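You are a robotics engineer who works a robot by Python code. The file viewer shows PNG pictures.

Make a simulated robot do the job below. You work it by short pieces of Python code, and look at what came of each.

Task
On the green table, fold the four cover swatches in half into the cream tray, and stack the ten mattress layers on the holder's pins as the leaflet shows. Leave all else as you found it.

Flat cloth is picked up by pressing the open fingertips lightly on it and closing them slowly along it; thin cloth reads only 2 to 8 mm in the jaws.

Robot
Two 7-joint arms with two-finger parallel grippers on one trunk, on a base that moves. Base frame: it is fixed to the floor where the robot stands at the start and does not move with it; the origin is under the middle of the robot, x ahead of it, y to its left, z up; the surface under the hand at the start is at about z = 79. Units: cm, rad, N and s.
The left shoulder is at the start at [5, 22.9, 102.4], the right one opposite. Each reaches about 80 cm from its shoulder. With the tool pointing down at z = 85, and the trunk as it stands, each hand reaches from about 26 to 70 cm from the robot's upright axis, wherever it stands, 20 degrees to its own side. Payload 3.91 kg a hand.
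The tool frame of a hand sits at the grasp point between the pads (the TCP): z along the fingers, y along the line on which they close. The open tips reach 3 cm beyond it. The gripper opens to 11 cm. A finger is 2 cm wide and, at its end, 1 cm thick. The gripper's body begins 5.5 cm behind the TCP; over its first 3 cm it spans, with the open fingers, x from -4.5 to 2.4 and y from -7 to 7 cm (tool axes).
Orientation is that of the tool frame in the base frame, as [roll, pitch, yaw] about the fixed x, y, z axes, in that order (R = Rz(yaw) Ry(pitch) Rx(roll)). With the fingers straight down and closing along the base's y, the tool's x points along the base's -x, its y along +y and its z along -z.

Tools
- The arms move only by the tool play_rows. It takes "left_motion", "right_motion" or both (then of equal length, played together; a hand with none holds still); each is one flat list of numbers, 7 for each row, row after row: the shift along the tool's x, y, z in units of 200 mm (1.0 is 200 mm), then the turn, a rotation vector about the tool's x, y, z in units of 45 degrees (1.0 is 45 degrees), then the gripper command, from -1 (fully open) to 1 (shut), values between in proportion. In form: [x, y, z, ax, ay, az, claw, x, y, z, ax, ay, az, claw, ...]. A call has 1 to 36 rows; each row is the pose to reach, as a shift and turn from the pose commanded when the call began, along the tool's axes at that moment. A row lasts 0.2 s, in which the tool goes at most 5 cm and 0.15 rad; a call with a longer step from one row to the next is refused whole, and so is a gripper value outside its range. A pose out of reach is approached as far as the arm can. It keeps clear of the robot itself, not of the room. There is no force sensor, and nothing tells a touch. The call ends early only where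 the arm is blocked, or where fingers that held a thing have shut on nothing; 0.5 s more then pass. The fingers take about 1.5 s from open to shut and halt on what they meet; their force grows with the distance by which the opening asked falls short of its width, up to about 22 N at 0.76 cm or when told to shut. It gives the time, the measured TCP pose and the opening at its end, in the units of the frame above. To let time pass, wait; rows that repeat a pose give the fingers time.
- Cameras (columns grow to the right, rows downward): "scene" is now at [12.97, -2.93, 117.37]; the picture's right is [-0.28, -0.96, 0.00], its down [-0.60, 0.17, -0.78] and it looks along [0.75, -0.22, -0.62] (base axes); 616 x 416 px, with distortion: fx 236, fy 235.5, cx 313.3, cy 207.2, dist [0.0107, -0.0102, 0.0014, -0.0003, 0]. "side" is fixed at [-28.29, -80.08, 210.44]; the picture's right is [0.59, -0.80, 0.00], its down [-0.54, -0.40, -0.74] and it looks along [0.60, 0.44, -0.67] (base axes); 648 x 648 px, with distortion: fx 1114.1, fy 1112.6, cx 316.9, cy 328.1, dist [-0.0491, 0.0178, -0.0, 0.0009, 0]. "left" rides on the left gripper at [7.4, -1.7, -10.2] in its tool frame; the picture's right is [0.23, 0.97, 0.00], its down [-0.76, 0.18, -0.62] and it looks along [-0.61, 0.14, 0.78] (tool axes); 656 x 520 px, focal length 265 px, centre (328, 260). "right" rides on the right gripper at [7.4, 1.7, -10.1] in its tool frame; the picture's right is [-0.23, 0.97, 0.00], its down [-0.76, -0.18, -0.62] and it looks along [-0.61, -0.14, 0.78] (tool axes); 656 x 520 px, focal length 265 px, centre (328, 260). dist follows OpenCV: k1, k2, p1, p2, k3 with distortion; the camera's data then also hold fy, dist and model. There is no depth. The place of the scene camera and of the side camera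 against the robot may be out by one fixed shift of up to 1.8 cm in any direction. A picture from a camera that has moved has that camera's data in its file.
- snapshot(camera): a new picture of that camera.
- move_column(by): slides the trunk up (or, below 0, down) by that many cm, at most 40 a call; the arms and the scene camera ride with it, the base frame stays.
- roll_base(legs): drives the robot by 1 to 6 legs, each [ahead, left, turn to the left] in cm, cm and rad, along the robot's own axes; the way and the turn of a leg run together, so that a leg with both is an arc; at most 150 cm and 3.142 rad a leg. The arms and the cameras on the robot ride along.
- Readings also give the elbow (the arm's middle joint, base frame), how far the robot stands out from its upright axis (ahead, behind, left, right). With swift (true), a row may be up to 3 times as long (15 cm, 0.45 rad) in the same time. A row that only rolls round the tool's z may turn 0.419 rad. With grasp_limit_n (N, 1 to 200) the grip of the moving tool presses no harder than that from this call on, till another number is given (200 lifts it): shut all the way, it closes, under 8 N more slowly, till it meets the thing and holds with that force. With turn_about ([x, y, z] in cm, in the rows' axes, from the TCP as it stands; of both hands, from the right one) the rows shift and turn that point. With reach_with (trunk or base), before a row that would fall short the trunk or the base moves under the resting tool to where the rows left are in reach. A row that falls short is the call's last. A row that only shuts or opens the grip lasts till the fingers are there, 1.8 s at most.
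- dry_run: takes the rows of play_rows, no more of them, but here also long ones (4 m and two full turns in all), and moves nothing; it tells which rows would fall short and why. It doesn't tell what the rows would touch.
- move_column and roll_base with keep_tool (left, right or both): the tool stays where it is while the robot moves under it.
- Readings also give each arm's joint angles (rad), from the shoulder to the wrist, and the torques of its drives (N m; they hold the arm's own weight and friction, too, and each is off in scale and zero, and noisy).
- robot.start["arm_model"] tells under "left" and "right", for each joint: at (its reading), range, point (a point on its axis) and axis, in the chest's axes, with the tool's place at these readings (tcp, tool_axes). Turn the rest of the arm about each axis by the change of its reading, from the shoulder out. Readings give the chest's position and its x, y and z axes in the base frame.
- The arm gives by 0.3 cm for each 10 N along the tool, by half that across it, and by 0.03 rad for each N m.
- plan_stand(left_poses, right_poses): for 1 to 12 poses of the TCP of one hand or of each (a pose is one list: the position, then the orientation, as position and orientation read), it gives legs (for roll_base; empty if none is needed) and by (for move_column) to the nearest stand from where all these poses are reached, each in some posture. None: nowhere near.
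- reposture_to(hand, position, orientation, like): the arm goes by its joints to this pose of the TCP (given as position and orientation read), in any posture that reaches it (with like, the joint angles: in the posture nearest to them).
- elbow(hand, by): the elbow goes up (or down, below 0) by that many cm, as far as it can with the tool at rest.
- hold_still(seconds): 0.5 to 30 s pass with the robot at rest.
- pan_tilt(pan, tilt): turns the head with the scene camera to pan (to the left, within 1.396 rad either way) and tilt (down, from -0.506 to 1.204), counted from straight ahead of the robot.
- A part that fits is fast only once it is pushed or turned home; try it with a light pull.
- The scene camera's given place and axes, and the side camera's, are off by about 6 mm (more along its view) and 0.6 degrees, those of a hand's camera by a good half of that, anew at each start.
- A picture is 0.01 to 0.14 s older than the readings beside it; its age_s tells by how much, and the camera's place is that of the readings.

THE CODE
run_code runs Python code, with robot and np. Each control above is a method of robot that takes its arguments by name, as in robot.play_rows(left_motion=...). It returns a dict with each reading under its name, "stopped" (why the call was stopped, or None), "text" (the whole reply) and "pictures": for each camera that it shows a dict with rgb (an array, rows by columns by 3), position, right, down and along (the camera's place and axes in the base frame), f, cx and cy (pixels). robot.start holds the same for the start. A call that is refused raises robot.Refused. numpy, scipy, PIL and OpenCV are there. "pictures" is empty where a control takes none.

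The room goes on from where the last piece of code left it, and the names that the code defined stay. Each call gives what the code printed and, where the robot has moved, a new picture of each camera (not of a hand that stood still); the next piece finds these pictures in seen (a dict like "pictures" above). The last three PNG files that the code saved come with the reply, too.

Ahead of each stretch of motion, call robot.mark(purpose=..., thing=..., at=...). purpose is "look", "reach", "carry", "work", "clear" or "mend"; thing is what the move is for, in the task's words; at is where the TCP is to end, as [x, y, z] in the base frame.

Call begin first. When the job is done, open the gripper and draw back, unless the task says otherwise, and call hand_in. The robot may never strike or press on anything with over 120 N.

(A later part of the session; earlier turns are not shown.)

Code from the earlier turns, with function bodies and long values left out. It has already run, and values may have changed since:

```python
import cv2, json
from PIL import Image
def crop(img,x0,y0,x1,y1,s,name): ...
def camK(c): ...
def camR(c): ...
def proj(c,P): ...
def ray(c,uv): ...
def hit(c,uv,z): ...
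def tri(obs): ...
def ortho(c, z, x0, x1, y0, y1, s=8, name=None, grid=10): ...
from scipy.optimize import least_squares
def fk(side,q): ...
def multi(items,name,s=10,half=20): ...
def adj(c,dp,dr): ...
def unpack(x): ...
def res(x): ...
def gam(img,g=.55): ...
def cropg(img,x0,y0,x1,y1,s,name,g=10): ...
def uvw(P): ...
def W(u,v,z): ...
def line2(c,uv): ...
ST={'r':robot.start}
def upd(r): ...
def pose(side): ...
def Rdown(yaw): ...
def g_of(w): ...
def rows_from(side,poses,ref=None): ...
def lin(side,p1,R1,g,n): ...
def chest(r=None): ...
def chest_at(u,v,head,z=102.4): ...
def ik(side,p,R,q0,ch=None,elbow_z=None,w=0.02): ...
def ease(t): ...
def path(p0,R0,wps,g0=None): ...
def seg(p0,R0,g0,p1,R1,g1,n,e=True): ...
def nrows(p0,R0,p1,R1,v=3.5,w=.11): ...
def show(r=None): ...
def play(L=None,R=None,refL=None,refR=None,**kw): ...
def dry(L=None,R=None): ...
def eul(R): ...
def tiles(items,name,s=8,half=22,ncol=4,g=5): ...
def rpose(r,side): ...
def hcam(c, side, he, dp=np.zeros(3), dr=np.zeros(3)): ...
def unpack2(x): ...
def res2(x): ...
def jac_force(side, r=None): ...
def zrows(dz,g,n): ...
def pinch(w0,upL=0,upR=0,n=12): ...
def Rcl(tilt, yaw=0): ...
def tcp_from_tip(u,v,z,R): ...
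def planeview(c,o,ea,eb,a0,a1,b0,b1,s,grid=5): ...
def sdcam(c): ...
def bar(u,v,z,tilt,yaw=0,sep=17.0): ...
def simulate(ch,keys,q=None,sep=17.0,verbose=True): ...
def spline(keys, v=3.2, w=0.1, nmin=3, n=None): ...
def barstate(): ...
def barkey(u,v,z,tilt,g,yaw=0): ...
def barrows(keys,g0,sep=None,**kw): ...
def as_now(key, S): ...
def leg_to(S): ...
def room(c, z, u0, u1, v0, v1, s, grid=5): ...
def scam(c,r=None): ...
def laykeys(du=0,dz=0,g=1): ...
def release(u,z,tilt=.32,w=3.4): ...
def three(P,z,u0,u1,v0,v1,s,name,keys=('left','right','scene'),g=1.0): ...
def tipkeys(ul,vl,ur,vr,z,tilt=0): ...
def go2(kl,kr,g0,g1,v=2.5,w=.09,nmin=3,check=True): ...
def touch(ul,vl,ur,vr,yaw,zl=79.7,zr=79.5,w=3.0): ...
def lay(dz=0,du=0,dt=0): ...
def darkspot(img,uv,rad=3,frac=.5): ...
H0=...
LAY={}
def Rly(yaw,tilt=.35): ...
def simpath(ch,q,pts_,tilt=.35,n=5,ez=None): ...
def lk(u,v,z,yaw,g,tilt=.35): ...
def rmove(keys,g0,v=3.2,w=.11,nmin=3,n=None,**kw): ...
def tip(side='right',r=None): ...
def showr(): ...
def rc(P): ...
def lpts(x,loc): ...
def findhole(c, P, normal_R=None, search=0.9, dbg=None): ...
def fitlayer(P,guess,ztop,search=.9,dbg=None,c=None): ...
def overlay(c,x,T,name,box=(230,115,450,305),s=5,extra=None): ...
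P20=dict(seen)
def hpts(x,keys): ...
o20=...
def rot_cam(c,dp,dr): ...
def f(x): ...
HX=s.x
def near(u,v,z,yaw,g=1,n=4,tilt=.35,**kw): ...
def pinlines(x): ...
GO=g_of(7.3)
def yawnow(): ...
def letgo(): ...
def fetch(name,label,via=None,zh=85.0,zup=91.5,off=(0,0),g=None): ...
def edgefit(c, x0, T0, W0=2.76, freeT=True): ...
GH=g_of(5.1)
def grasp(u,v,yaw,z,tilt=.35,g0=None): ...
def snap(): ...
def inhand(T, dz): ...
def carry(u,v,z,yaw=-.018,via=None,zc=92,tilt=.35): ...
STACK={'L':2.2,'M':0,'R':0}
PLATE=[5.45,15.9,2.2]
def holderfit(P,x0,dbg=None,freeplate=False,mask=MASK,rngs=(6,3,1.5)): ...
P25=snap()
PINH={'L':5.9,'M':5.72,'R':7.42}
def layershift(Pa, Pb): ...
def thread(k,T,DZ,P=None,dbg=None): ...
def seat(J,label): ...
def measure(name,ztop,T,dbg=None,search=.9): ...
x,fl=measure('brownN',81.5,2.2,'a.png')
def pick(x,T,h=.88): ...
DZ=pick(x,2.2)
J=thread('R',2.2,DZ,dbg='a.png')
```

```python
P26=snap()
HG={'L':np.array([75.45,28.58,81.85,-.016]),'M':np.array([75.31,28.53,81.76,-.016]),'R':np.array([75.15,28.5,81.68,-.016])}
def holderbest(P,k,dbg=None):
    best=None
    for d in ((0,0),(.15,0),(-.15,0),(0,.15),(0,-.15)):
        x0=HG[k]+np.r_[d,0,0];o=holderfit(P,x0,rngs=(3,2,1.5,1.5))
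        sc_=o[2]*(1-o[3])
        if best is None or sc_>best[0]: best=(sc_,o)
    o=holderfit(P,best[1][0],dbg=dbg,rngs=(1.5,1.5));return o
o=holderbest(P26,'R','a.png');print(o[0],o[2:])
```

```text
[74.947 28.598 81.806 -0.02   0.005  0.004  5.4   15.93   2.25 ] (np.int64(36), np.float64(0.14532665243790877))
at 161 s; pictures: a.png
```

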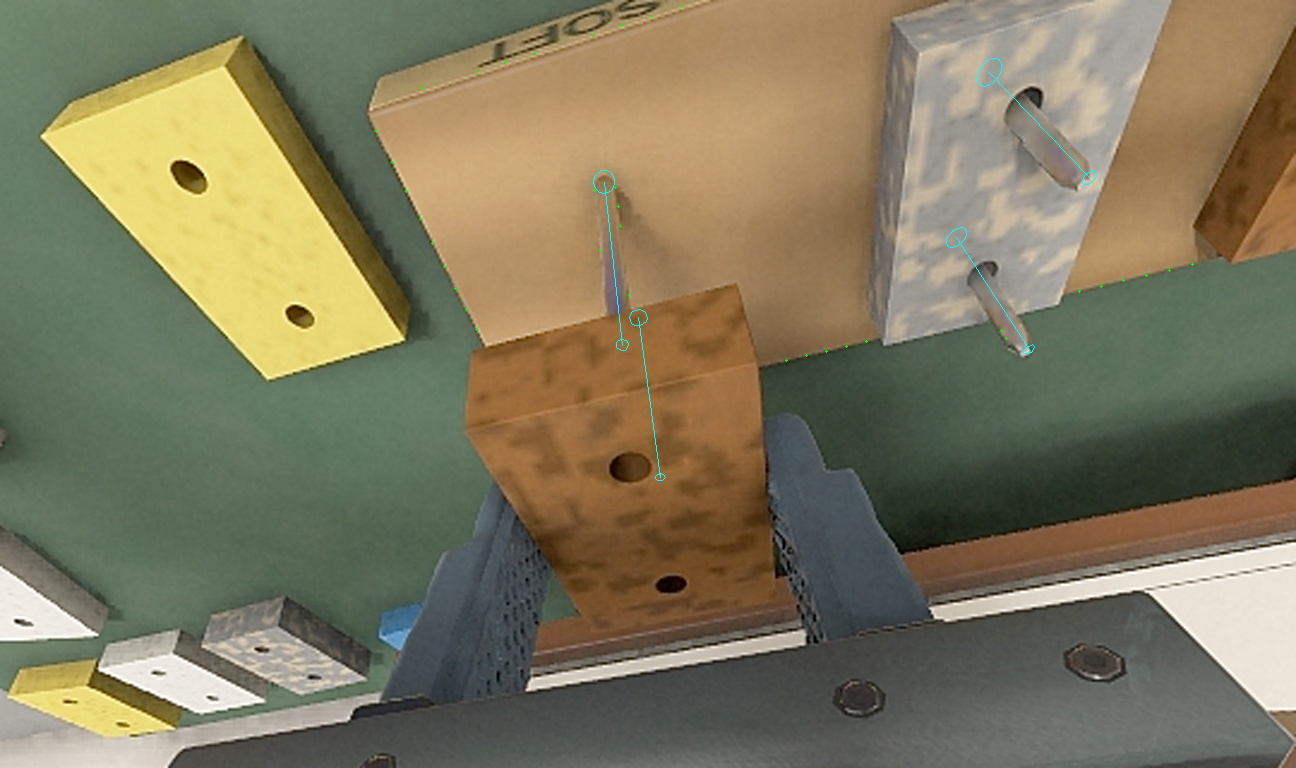

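```python
I=gam(P26['right']['rgb'],.8)
tiles([(I,x) for x in [(311,88),(316,135),(508,84),(486,154),(216,50),(628,88)]],'a.png',s=13,half=14,ncol=3)
I=gam(P25['right']['rgb'],.8)
tiles([(I,x) for x in [(310,102),(523,108),(495,176),(138,220),(190,259),(62,112)]],'b.png',s=13,half=14,ncol=3)
```

```text
at 161 s; pictures: a.png, b.png
```

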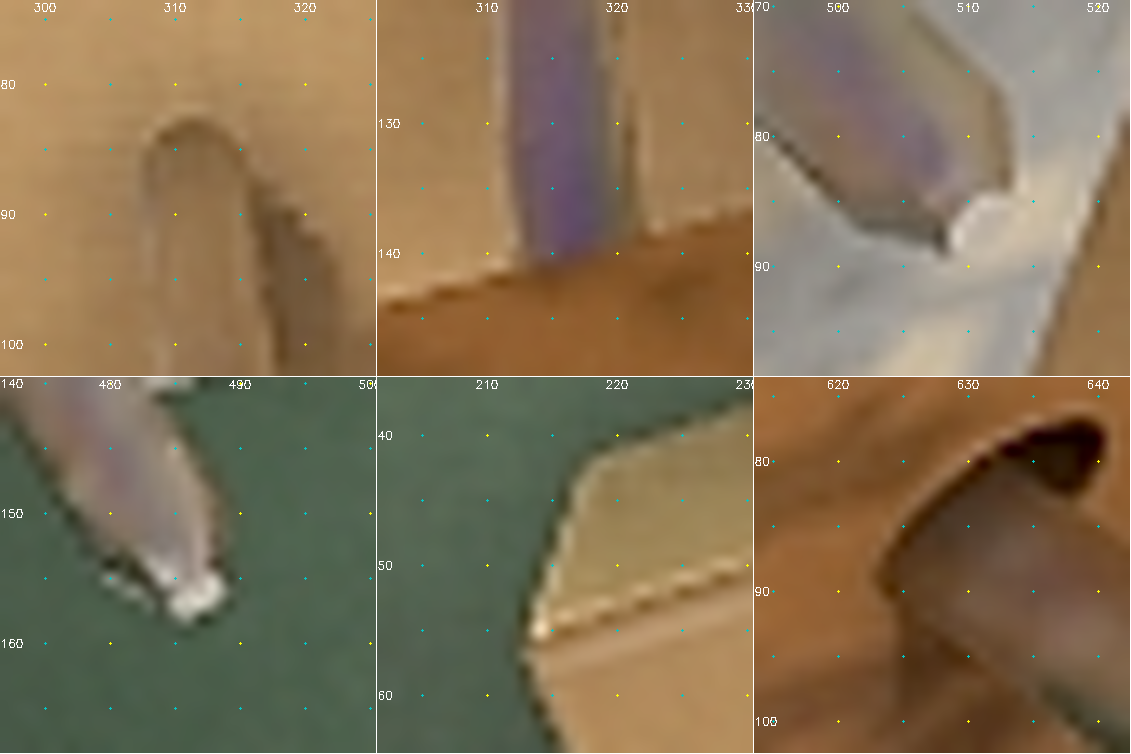

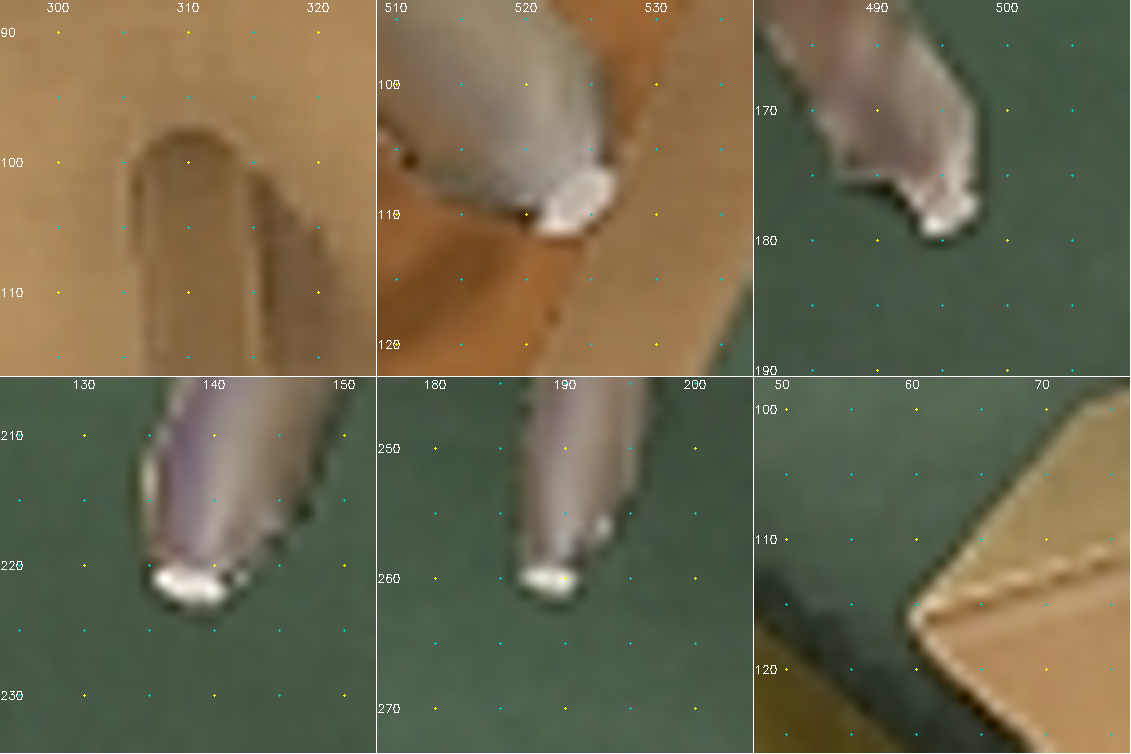

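```python
o25={'Mnb':(310,101.6),'Lnt':(523.9,108.8),'Lft':(495.5,177.9),'Rnt':(138.2,221.4),'Rft':(188.7,260.1)}
o26={'Rnb':(311.5,86.7),'Mnt':(510.8,87),'Mft':(486.6,156.4)}
cor={0:[((-1,1),(379.2,15.7)),((1,1),(384.7,162.6))],1:[((-1,-1),(59.3,116))],2:[((-1,-1),(213.3,55.5))]}
V=[(rc(P20),o20),(rc(P25),o25),(rc(P26),o26)]
def f(x):
    r=[]
    for i,(c0,ob) in enumerate(V):
        y=x[7+i*6:13+i*6];hx=np.r_[y[:4],x[:4]];c=rot_cam(c0,np.zeros(3),np.r_[y[4:6],0])
        r+=list(((proj(c,hpts(hx,ob))-np.array(list(ob.values())))/.4).ravel())
        for (a,b),uv in cor[i]: r+=list((proj(c,lpts(hx,[(a*x[4],b*x[5],x[6])]))[0]-uv)/.6)
        r+=list((y[4:6]-[.004,.003])/.003)+[(y[3]+.017)/.005]
    return np.r_[r,(x[6]+.05)/.05]
s=least_squares(f,np.r_[HX[4:8],5.45,15.95,0,np.tile([75.3,28.5,81.8,-.016,0,0],3)]);print(s.x[:7],'\n',s.x[7:].reshape(3,6),np.abs(s.fun).max())
print('sd',np.sqrt(np.diag(np.linalg.inv(s.jac.T@s.jac)))[-6:])
HX[4:8]=s.x[:4]
for i,k in enumerate('LMR'):
    HG[k]=s.x[7+i*6:11+i*6].copy();print(k,uvw(hpts(np.r_[HG[k],HX[4:8]],[k+'nb',k+'fb']).mean(0)))
```

```text
[10.511  5.897  5.723  7.472  5.448 15.944 -0.085] 
 [[75.502 28.555 81.926 -0.015  0.004  0.004]
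 [75.331 28.522 81.798 -0.016  0.003  0.002]
 [75.193 28.568 81.683 -0.02   0.003  0.002]] 1.3559781074089492
sd [0.06  0.061 0.09  0.003 0.003 0.003]
L [75.66  39.065 81.926]
M [75.331 28.522 81.798]
R [74.981 18.059 81.683]
at 161 s; pictures: none, as the robot has not moved
```

```python
def thread(k,T,DZ,P=None,dbg=None,d=(0,0),dry_=False):
    P=P or snap();hx=np.r_[HG[k]+np.r_[d,0,0],HX[4:8]]
    if dbg: overlay(rot_cam(rc(P),np.zeros(3),np.array([.003,.003,0])),None,0,dbg,box=(100,50,560,290),s=3,extra=pinlines(hx))
    t=tip();y=yawnow();fl=fitlayer(P,(t[0]+.1,t[1]-.15,y),t[2]+DZ,search=.6)
    o=np.array([fl['u'],fl['v']])-t[:2];dy=fl['yaw']-y;print('in hand',o,'free',fl['free']-t,'dyaw %.3f'%dy,fl['px'].round(1).ravel())
    cpin=uvw(hpts(hx,[k+'nb',k+'fb']).mean(0));tg=cpin[:2]-o;yw=-.017-np.clip(dy,-.02,.02)
    zb=T-DZ;ztip=cpin[2]+PINH[k]+zb;zseat=cpin[2]+STACK[k]+zb
    print('target',tg,'yaw %.3f'%yw,'z touch %.2f seat %.2f'%(ztip,zseat))
    if dry_: return
    assert np.linalg.norm(tg-t[:2])<1.2 and abs(fl['sp']-4.4)<.15 and t[2]>ztip+.5
    zin=max(ztip-1.3,zseat+.05);p,R=pose('right')
    a=lk(*tg,ztip+.45,yw,GH);b=lk(*tg,zin,yw,GH)
    r=play(None,seg(p,R,GH,a[0],a[1],GH,3)+seg(a[0],a[1],GH,b[0],b[1],GH,4,e=False));showr()
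    Pb=snap();sh=layershift(P,Pb);print('shift',sh)
    return dict(k=k,T=T,tg=tg,yw=yw,zseat=zseat,sh=sh,P=Pb,ok=all(abs(a)<=2 and abs(b)<=2 for a,b,c in sh if c>.8) and sum(c>.8 for a,b,c in sh)>=2)
PINH.update(L=5.9,M=5.72,R=7.47)
J=thread('R',2.2,DZ,P26)
if J['ok']:
    seat(J,'brown mattress layer')
    r=fetch('grayF','grey mattress layer',via=[(75.5,10,91.7,0),(84,-5,89,.04)])
    x,fl=measure('grayF',81.5,2.2,'a.png')
```

```text
in hand [ 0.114 -0.145] free [ 0.146 -0.15   1.292] dyaw 0.004 [322.2 204.5 339.1 253.1]
target [74.868 18.204] yaw -0.021 z touch 90.04 seat 82.57
tip [74.923 18.218 88.776] yaw -0.017 tilt 0.354 roll -0.006 w 5.14 elb [ 62. -11. 112.] q [ 1.96  0.52 -1.85  1.72  1.53 -1.42  1.52] tau [13.93, 0.57, 6.32, -1.82, -0.4, 0.09, 0.04] t 162.7 None
shift [(3, 1, 0.81), (0, 2, 0.63), (0, 1, 0.35), (0, 1, 0.61)]
at 163 s; pictures: scene, right, side
```

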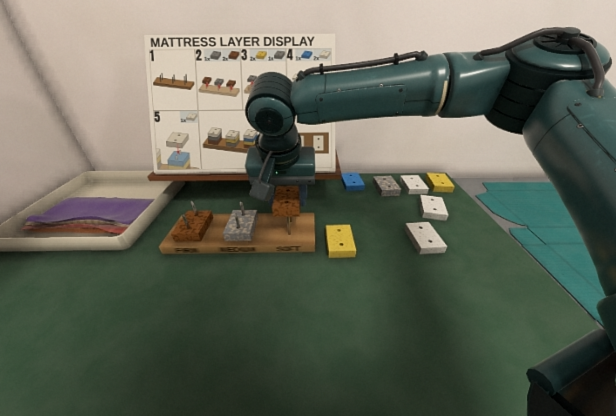

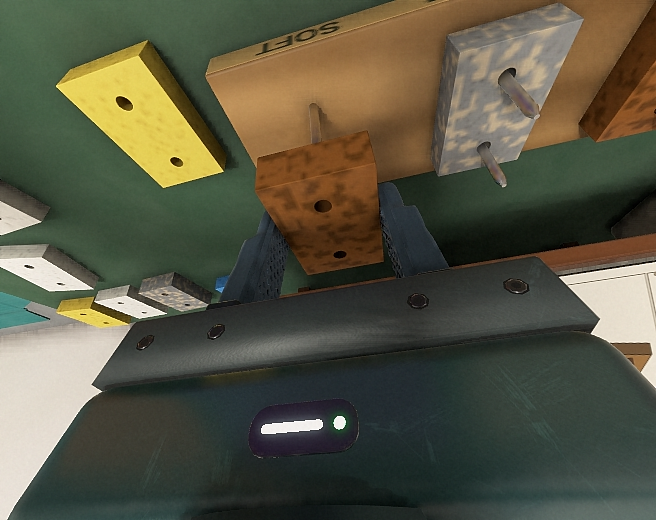

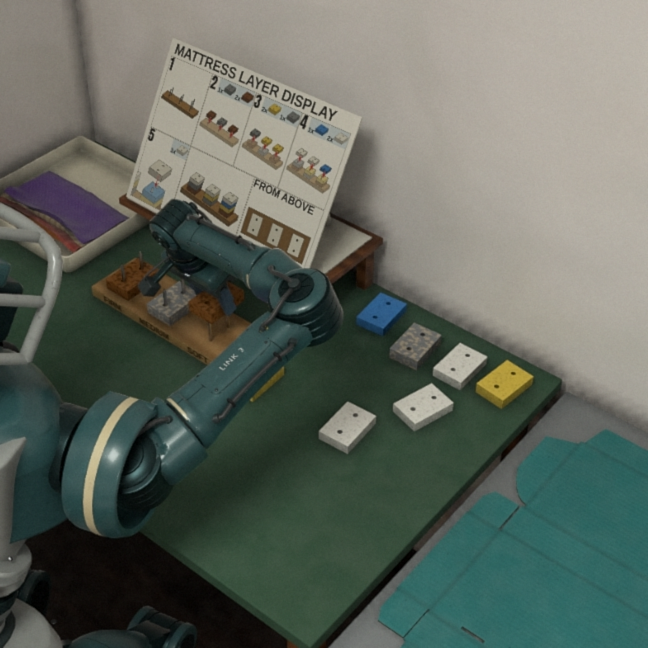

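```python
def layershift(Pa,Pb):
    a=cv2.cvtColor(Pa['right']['rgb'],cv2.COLOR_RGB2GRAY).astype(np.float32);b=cv2.cvtColor(Pb['right']['rgb'],cv2.COLOR_RGB2GRAY).astype(np.float32);out=[]
    for (u,v,w,h) in ((318,195,30,22),(337,246,22,14)):
        m=cv2.matchTemplate(b[v-h-12:v+h+13,u-w-8:u+w+9],a[v-h:v+h+1,u-w:u+w+1],cv2.TM_CCOEFF_NORMED);iy,ix=np.unravel_index(m.argmax(),m.shape);out.append((int(ix)-8,int(iy)-12,round(float(m.max()),2)))
    return out
print(layershift(P26,J['P']))
seat(J,'brown mattress layer')
r=fetch('grayF','grey mattress layer',via=[(75.5,10,91.9,0),(84,-5,89,.04)],zup=93.3)
x,fl=measure('grayF',81.5,2.2,'a.png')
```

```text
[(0, 1, 0.96), (0, 1, 0.96)]
tip [74.866 18.167 82.546] yaw -0.026 tilt 0.354 roll 0.001 w 5.14 elb [ 63. -11. 110.] q [ 1.86  0.52 -1.92  1.75  1.42 -1.32  1.6 ] tau [13.77, 0.31, 6.58, -0.8, -0.28, 0.06, -0.01] t 164.5 None
tip [94.113 -8.719 85.013] yaw 0.052 tilt 0.351 roll 0.001 w 7.34 elb [ 59. -22. 107.] q [ 1.8   0.91 -1.87  1.12  1.59 -1.21  0.48] tau [14.24, -1.52, 6.1, -0.79, -0.15, 0.39, 0.09] t 168.8 None
grayF holes [94.197 -9.357 81.53 ] 0.067 edges [94.147 -9.356 81.575  0.067  2.165] 0.06 bottom 79.41
at 169 s; pictures: scene, right, side, seated.png, a.png
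```

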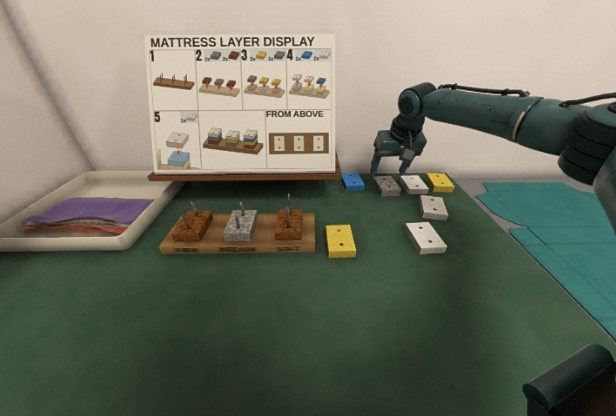

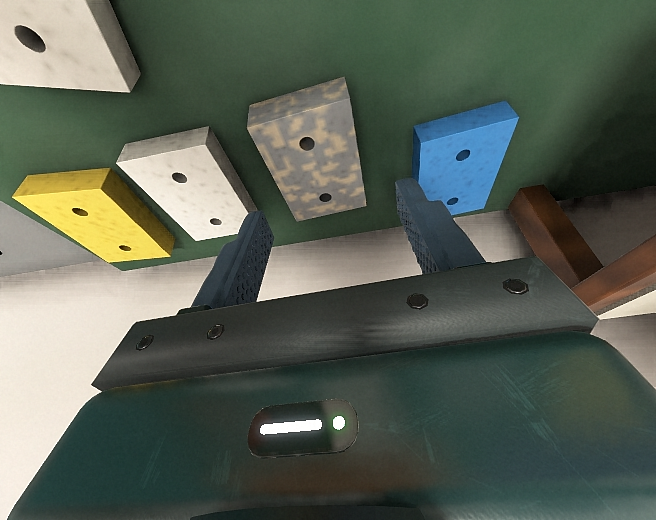

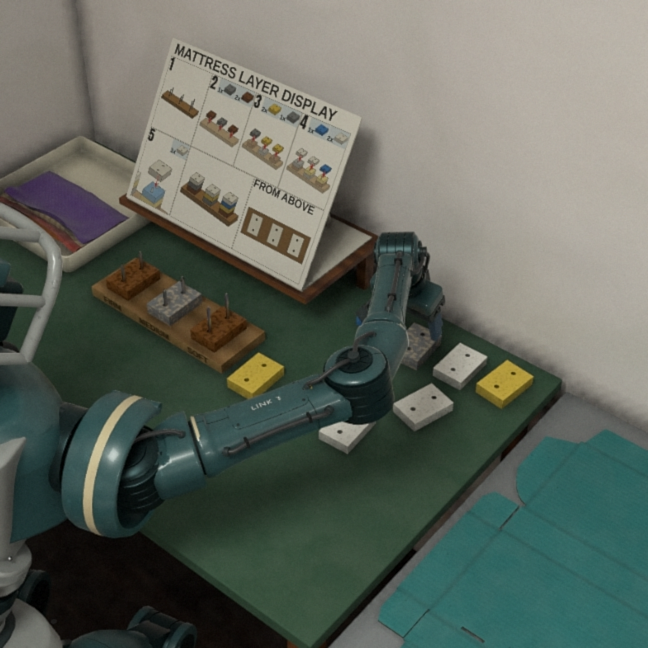

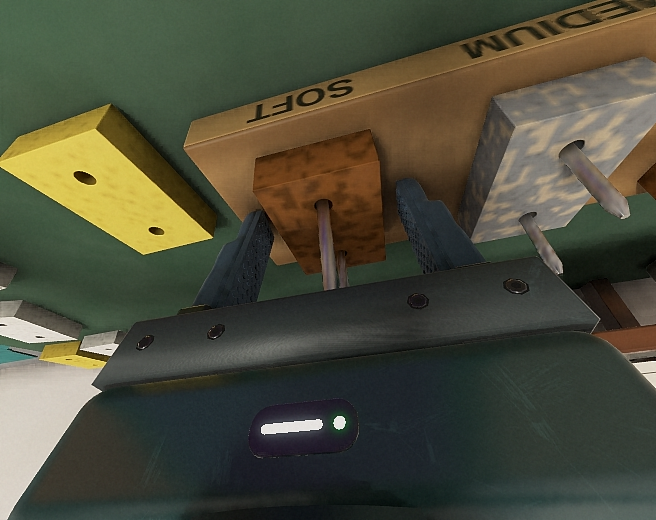

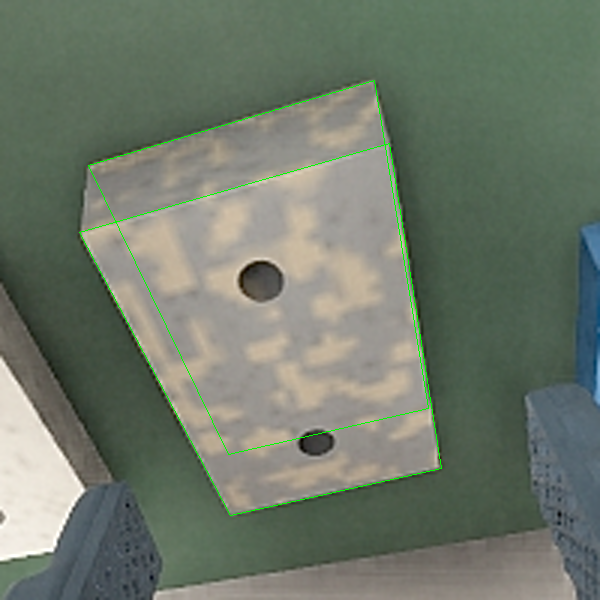

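```python
P27=snap();R27=ST['r'];c=rc(P27)
for n,z,T in (('blue',81.0,1.6),('whiteF',81.15,1.8),('yellowF',81.35,2.0)):
    fl_=fitlayer(P27,(LAY[n][0]+.1,LAY[n][1]-.5,LAY[n][2]),z);print(n,round(fl_['u'],2),round(fl_['v'],2),fl_['free'],round(fl_['yaw'],3),fl_['sc'])
    if n!='blue': LAY[n]=[fl_['u'],fl_['v'],fl_['yaw']]
DZ=pick(x,2.2)
robot.mark(purpose='carry',thing='grey mattress layer to the left pins',at=[float(v) for v in W(74.5,39.2,87.9)])
r=carry(75.55,39.2,90.0,via=[(84,-6,88,.03),(75.5,8,91.7,0),(75.3,19,92.1,-.015)])
P28=snap();thread('L',2.2,DZ,P28,dbg='a.png',dry_=True)
```

```text
blue 97.58 0.31 [97.554  0.299 81.025] 0.077 [0.8107396960258484, 0.7935100197792053]
whiteF 95.03 -17.96 [ 95.032 -17.961  81.144] -0.002 [1.2565268278121948, 1.1194162368774414]
yellowF 95.99 -26.2 [ 95.912 -26.092  81.428] -0.118 [1.078993558883667, 1.0545103549957275]
tip [94.059 -9.325 80.243] yaw 0.061 tilt 0.351 roll 0.001 w 7.34 elb [ 59. -22. 105.] q [ 1.72  0.92 -1.9   1.12  1.58 -1.1   0.48] tau [14.35, -0.81, 5.9, -1.13, -0.15, 0.35, 0.03] t 169.9 None
tip [94.13  -9.355 80.303] yaw 0.068 tilt 0.351 roll 0.001 w 4.46 elb [ 59. -22. 105.] q [ 1.72  0.92 -1.9   1.12  1.59 -1.11  0.47] tau [13.97, -0.91, 5.73, -1.13, -0.06, 0.19, 0.07] t 172.5 stopped in row 1 (right hand): the held thing left the tool; the commanded pose is now the measured one
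in hand [ 0.14 -0.12] free [ 0.11 -0.12  1.29] yaw 0.004 px [322.1 203.9 339.1 252.4]
tip [75.572 39.232 89.973] yaw -0.019 tilt 0.351 roll -0.003 w 5.12 elb [ 58.  11. 110.] q [ 1.82 -0.22 -1.77  0.77  1.58 -1.49  1.32] tau [15.15, 2.83, 3.98, -1.66, -0.31, 0.16, 0.08] t 177.4 None
in hand [ 0.177 -0.28 ] free [-1.658  0.03   2.693] dyaw -0.052 [320.5 199.  336.1 257.5]
target [75.483 39.345] yaw 0.003 z touch 88.75 seat 85.05
at 177 s; pictures: scene, right, side, a.png
```

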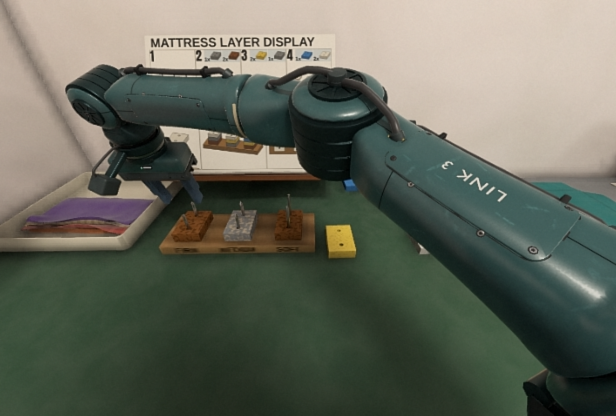

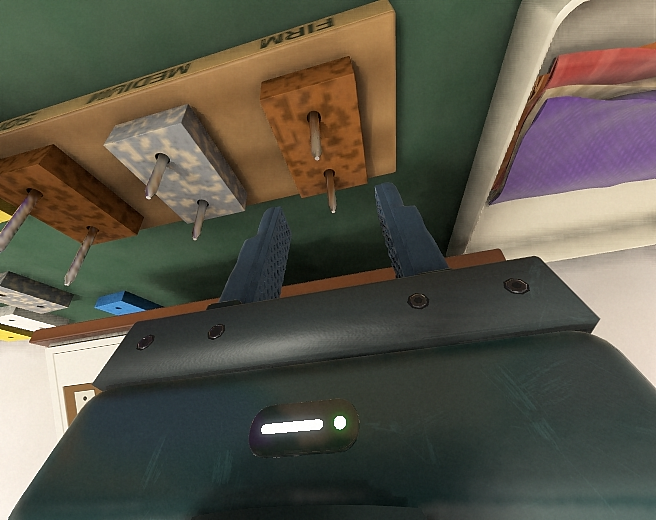

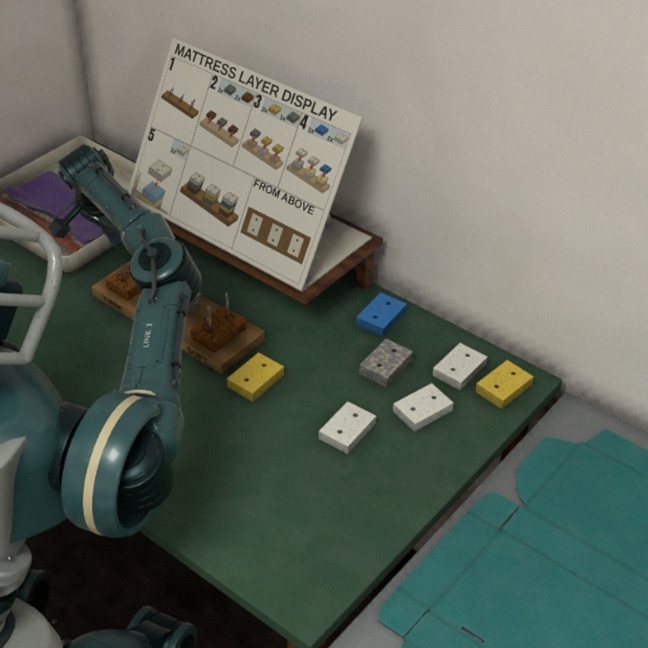

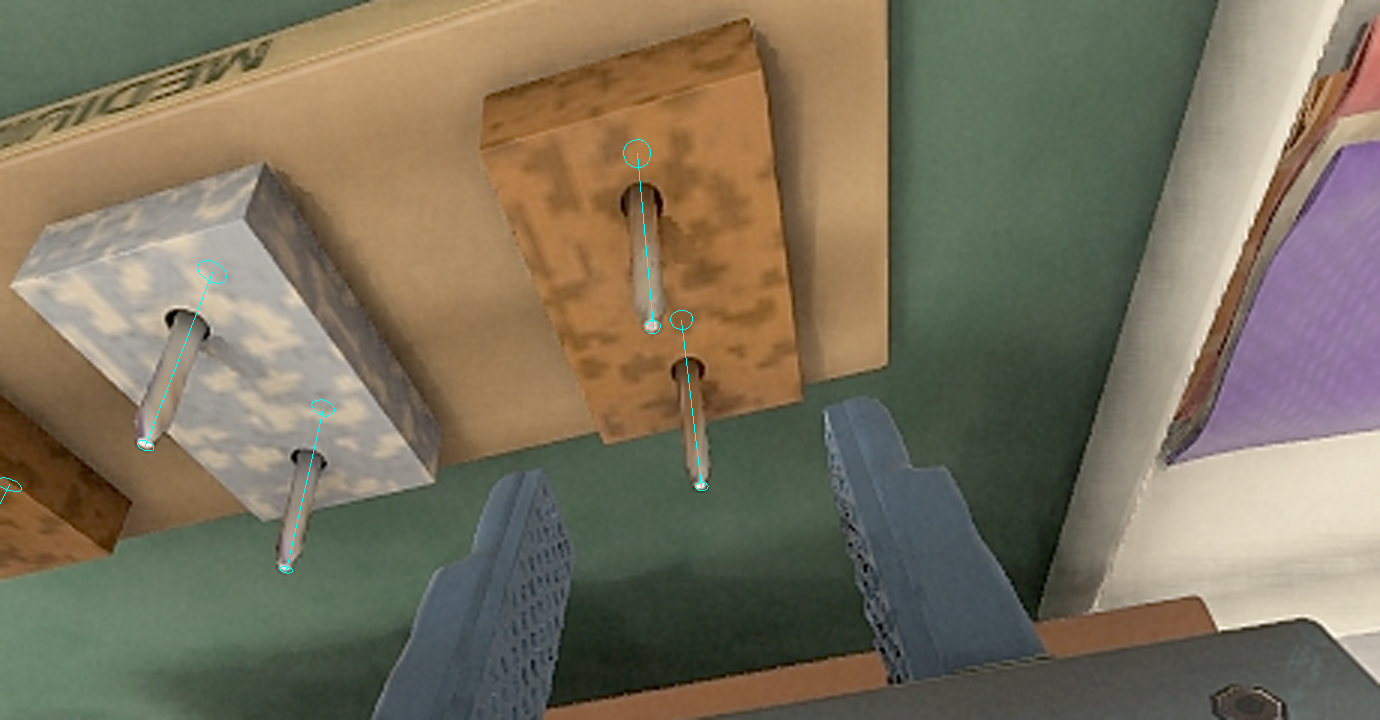

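```python
S_=seen['side'];sdc=sdcam(S_)
cropg(S_['rgb'],340,280,540,420,5,'a.png')
for n,(a,b) in {'gray':[(379,366),(393,351)],'blue':H0['blue'],'whiteF':H0['whiteF'],'whiteM':H0['whiteM']}.items():
    A_=[uvw(hit(sdc,darkspot(S_['rgb'],x_),81.6)[0]) for x_ in (a,b)]
    c_=(A_[0]+A_[1])/2;d=A_[1]-A_[0];print(n,c_,np.arctan2(d[1],d[0]),np.linalg.norm(d))
    if n=='gray': LAY['grayF']=[c_[0]+.1,c_[1]-.4,np.arctan2(d[1],d[0])]
```

```text
gray [87.625 -7.337 81.6  ] 0.03595994388149124 4.402299961288727
blue [96.924  0.483 81.6  ] 0.07324079110241706 4.392209513417582
whiteF [ 94.458 -17.559  81.6  ] -0.008154263228517753 4.3938886836070825
whiteM [ 82.779 -18.158  81.6  ] -0.26790796625684804 4.376056496353121
at 177 s; pictures: a.png
```

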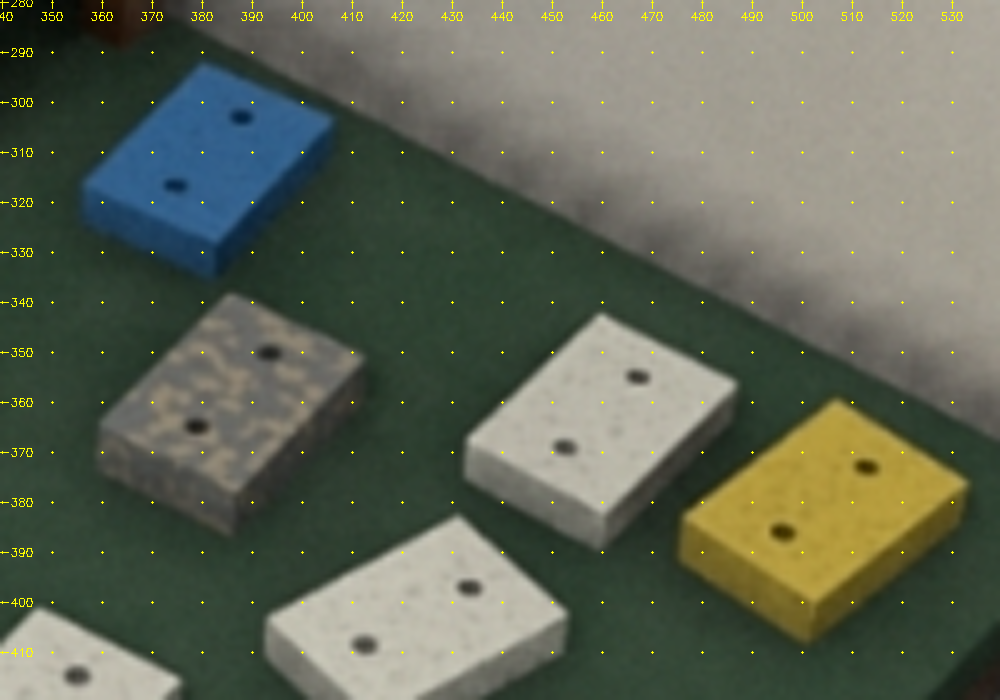

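```python
GH=1.0
def grasp(u,v,yaw,z,tilt=.35,g0=None):
    g0=GO if g0 is None else g0
    p,R=pose('right')
    pa=spline([(p,R,g0),lk(u,v,z+2.8,yaw,g0,tilt),lk(u,v,z,yaw,g0,tilt)],v=1.4,nmin=4)
    r=play(None,pa);showr()
    r=upd(robot.play_rows(right_motion=[0,0,0,0,0,0,1],grasp_limit_n=5));showr()
    return r
u,v,y=LAY['grayF']
robot.mark(purpose='mend',thing='grey mattress layer that slipped onto the table',at=[float(a) for a in lk(u,v,80.2,y,0)[0]])
rmove([lk(75,31,91.5,-.02,g_of(6)),lk(75,12,91.7,0,GO),lk(81,-3,89,.02,GO),lk(u,v,85,y,GO)],g_of(5.1));showr()
x,fl=measure('grayF',81.55,2.2,'a.png')
assert abs(x[4]-2.2)<.15
DZ=pick(x,2.2)
```

```text
tip [87.754 -7.744 84.809] yaw 0.037 tilt 0.347 roll 0.006 w 7.22 elb [ 56. -26. 107.] q [ 1.87  1.08 -1.91  1.49  1.5  -1.24  0.72] tau [11.54, -1.6, 7.1, -0.67, -0.28, 0.32, 0.06] t 181.2 None
grayF holes [87.776 -7.76  81.439] 0.049 edges [87.701 -7.753 81.509  0.052  2.149] 0.11 bottom 79.36
tip [87.722 -7.693 80.199] yaw 0.045 tilt 0.347 roll -0.003 w 7.22 elb [ 57. -26. 105.] q [ 1.78  1.08 -1.92  1.5   1.44 -1.15  0.74] tau [12.34, -0.8, 6.64, -0.6, -0.22, 0.38, 0.04] t 182.3 None
tip [87.725 -7.706 80.24 ] yaw 0.052 tilt 0.348 roll -0.003 w 5.17 elb [ 57. -26. 105.] q [ 1.78  1.08 -1.92  1.5   1.44 -1.15  0.73] tau [12.1, -1.57, 6.72, -0.88, -0.18, 0.27, 0.07] t 184.2 None
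in hand [ 0.09 -0.13] free [ 0.08 -0.13  1.28] yaw 0.002 px [322.1 203.4 339.  252.2]
at 184 s; pictures: scene, right, side, a.png
```

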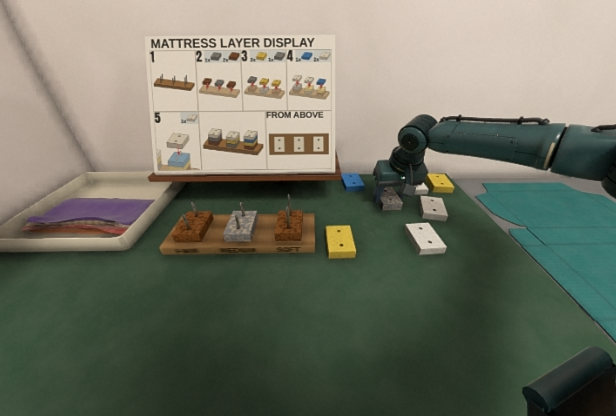

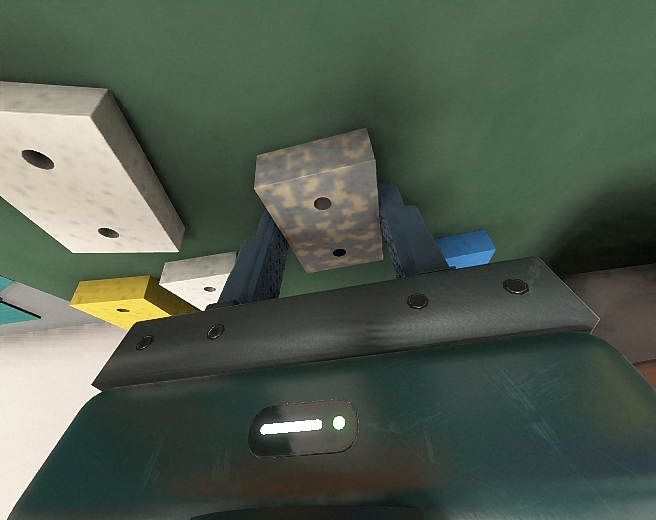

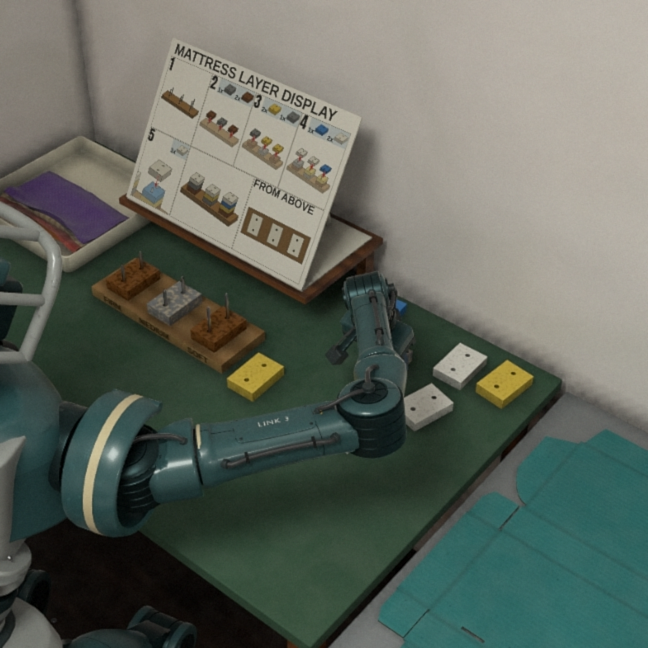

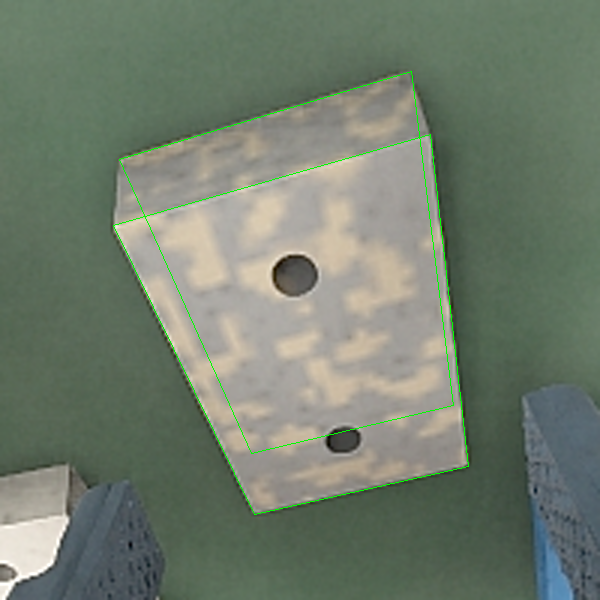

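```python
robot.mark(purpose='carry',thing='grey mattress layer to the left pins',at=[float(v) for v in W(74.5,39.2,87.9)])
r=carry(75.55,39.2,90.0,via=[(81,-3,88,.03),(75.5,8,91.7,0),(75.3,19,92.1,-.015)])
J=None
if not r['stopped']:
    J=thread('L',2.2,DZ,dbg='a.png')
```

```text
tip [75.558 39.219 89.912] yaw -0.019 tilt 0.360 roll -0.003 w 4.66 elb [ 58.  11. 110.] q [ 1.82 -0.21 -1.76  0.79  1.56 -1.49  1.33] tau [15.57, 2.79, 3.97, -1.65, -0.36, 0.18, 0.09] t 188.3 None
in hand [ 0.044 -0.131] free [-0.084 -0.111  1.368] dyaw 0.002 [322.4 203.3 339.2 252.1]
target [75.616 39.196] yaw -0.019 z touch 88.76 seat 85.06
tip [75.61  39.19  87.504] yaw -0.018 tilt 0.342 roll 0.005 w 4.64 elb [ 58.  11. 109.] q [ 1.79 -0.2  -1.8   0.81  1.59 -1.44  1.34] tau [15.28, 2.33, 4.18, -1.73, -0.15, 0.29, 0.05] t 190.2 None
shift [(0, 0, 0.99), (0, 0, 0.98)]
at 190 s; pictures: scene, right, side, a.png
```

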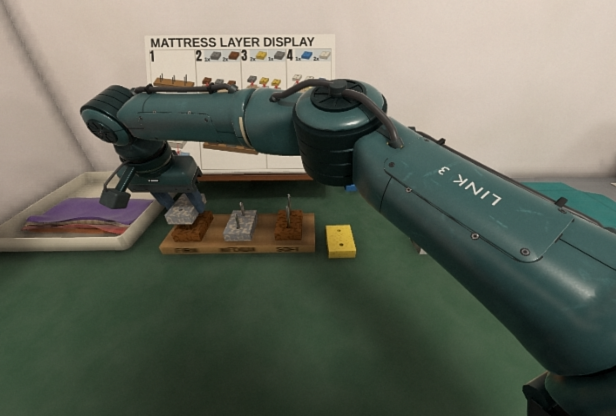

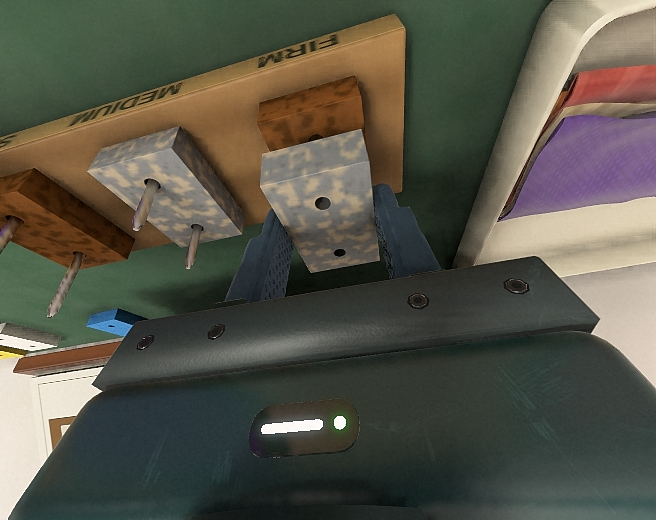

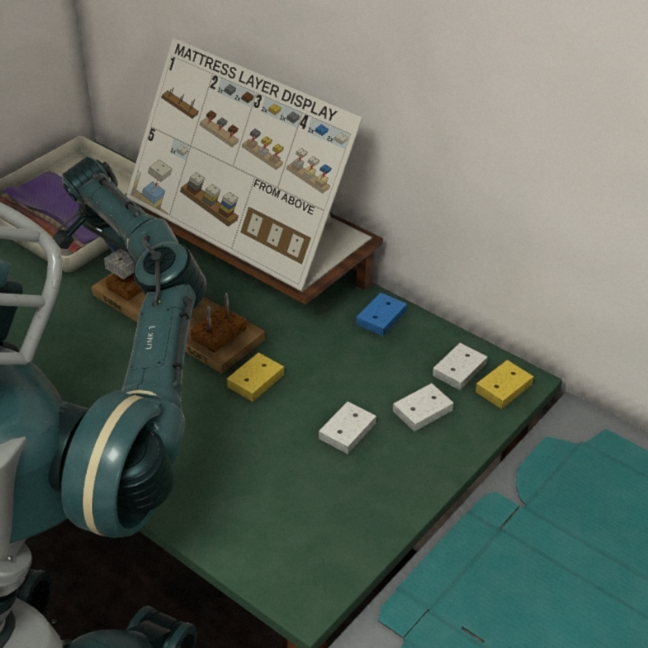

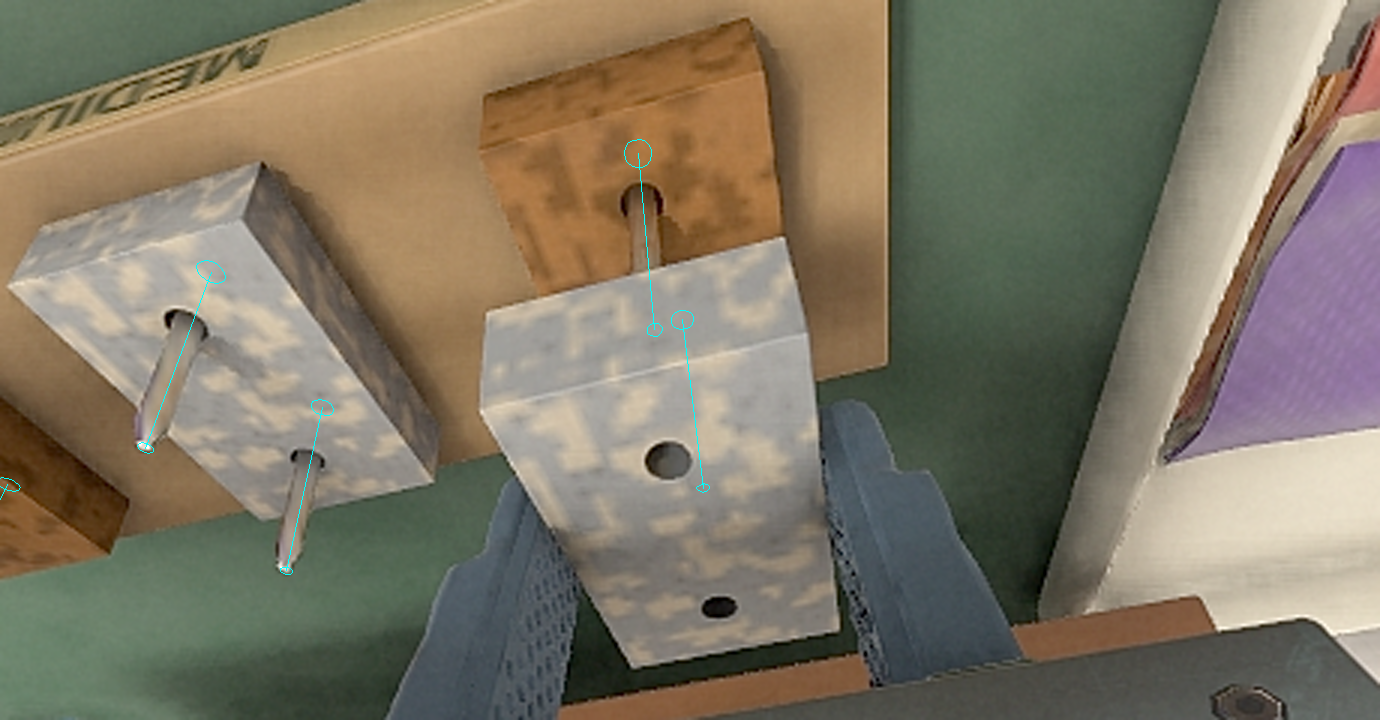

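```python
seat(J,'grey mattress layer')
LAY['yellowN']=[71.5,7.36,.006]
r=fetch('yellowN','yellow mattress layer',via=[(73.5,16,91.7,0),(71.7,8.3,89.5,0)],g=g_of(6.7))
x,fl=measure('yellowN',81.35,2.0,'a.png')
print(uvw(hit(rc(snap()),[(480,100)],81.6)[0]))
```

```text
tip [75.61  39.165 85.061] yaw -0.018 tilt 0.349 roll -0.003 w 4.64 elb [ 58.  11. 108.] q [ 1.75 -0.2  -1.82  0.82  1.56 -1.41  1.36] tau [16.01, 2.31, 4.23, -1.68, -0.27, 0.18, 0.03] t 191.2 None
tip [71.382  7.411 84.888] yaw 0.001 tilt 0.356 roll 0.003 w 6.83 elb [ 59. -22. 109.] q [ 1.93  0.91 -1.9   2.11  1.38 -1.4   1.52] tau [10.05, -2.01, 5.99, -1.08, -0.34, 0.06, 0.08] t 195.0 None
yellowN holes [71.648  7.251 81.375] 0.009 edges [71.643  7.252 81.378  0.009  1.98 ] 0.04 bottom 79.40
[69.109 15.945 81.6  ]
at 195 s; pictures: scene, right, side, seated.png, a.png
```

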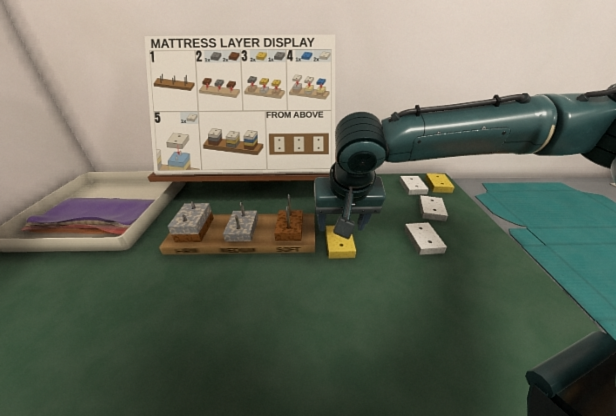

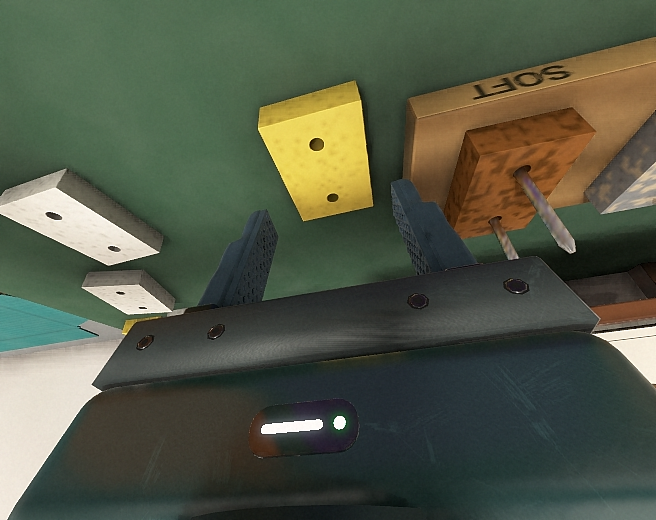

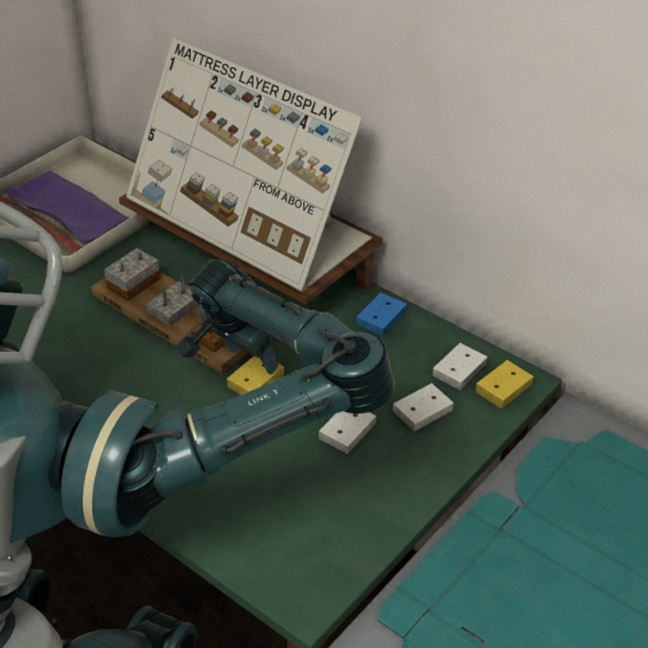

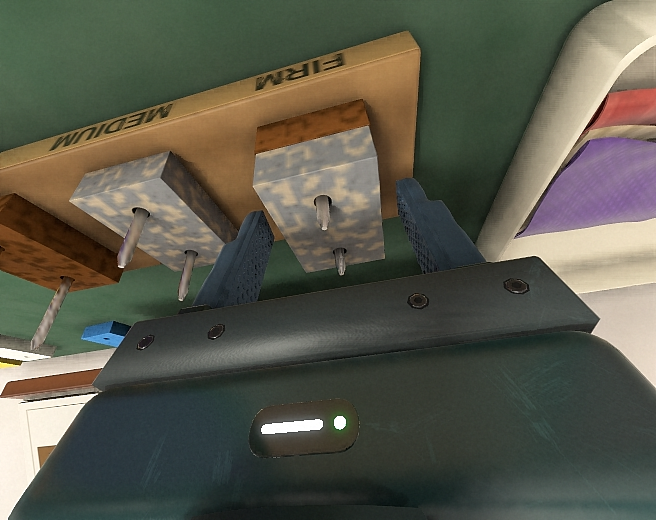

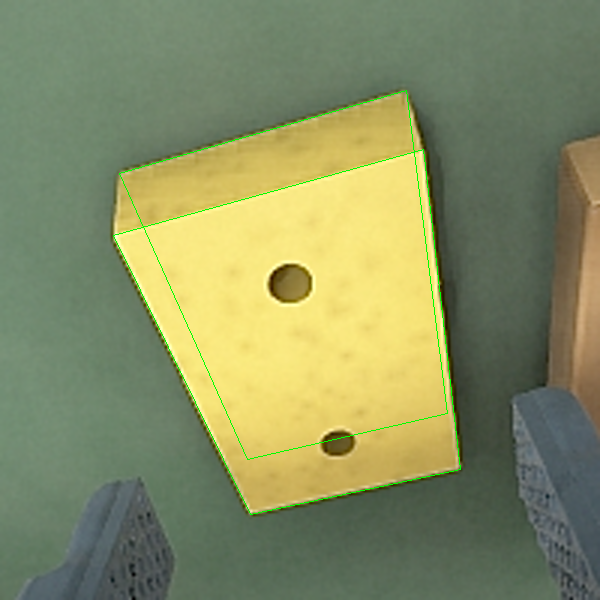

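```python
def grasp(u,v,yaw,z,tilt=.35,g0=None,lim=4):
    g0=GO if g0 is None else g0
    p,R=pose('right')
    pa=spline([(p,R,g0),lk(u,v,z+2.8,yaw,g0,tilt),lk(u,v,z,yaw,g0,tilt)],v=1.4,nmin=4)
    r=play(None,pa);showr()
    r=upd(robot.play_rows(right_motion=[0,0,0,0,0,0,1],grasp_limit_n=lim));showr()
    assert 3.6<r['right_gripper_width']<5.55 and not r['stopped']
    return r
def pick(x,T,h=.88,g0=None):
    zb=x[2]-T;y=x[3];grasp(x[0]-.05*np.sin(y),x[1]+.05*np.cos(y),y,zb+h,g0=g0);DZ=x[2]-tip()[2];inhand(T,DZ);return DZ
DZ=pick(x,2.0,.82,g0=g_of(6.7))
robot.mark(purpose='carry',thing='yellow mattress layer to the middle pins',at=[float(v) for v in W(74.2,28.7,87.7)])
r=carry(75.25,28.68,89.7,via=[(72.3,8.3,89.3,0),(74,15,91.9,-.01)])
J=None
if not r['stopped']:
    J=thread('M',2.0,DZ,dbg='a.png')
```

```text
tip [71.658  7.297 80.241] yaw 0.010 tilt 0.349 roll 0.001 w 6.83 elb [ 59. -22. 108.] q [ 1.85  0.9  -1.96  2.1   1.28 -1.31  1.55] tau [10.51, -1.57, 5.74, -0.57, -0.28, 0.1, 0.01] t 196.1 None
tip [71.647  7.323 80.251] yaw 0.011 tilt 0.349 roll 0.003 w 5.06 elb [ 59. -22. 108.] q [ 1.85  0.9  -1.96  2.1   1.28 -1.31  1.55] tau [11.27, -0.68, 6.26, -0.66, -0.25, -0.05, 0.02] t 198.0 None
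in hand [ 0.08 -0.13] free [ 0.04 -0.13  1.16] yaw 0.002 px [322.1 201.1 338.9 250.4]
tip [75.251 28.764 89.599] yaw -0.013 tilt 0.347 roll -0.007 w 4.78 elb [ 62.  -0. 112.] q [ 1.89  0.19 -1.78  1.36  1.56 -1.47  1.49] tau [14.96, 1.83, 5.95, -2.03, -0.37, 0.11, -0.03] t 200.7 None
in hand [ 0.105 -0.139] free [ 0.064 -0.133  1.159] dyaw 0.004 [322.1 201.1 339.  250.4]
target [75.227 28.661] yaw -0.021 z touch 88.39 seat 84.87
tip [75.279 28.605 87.049] yaw -0.022 tilt 0.347 roll 0.003 w 4.78 elb [ 62.  -1. 111.] q [ 1.86  0.2  -1.82  1.39  1.54 -1.41  1.52] tau [14.66, 2.02, 6.14, -1.53, -0.36, 0.06, 0.09] t 202.4 None
shift [(0, 0, 0.98), (0, 0, 0.96)]
at 202 s; pictures: scene, right, side, a.png
```

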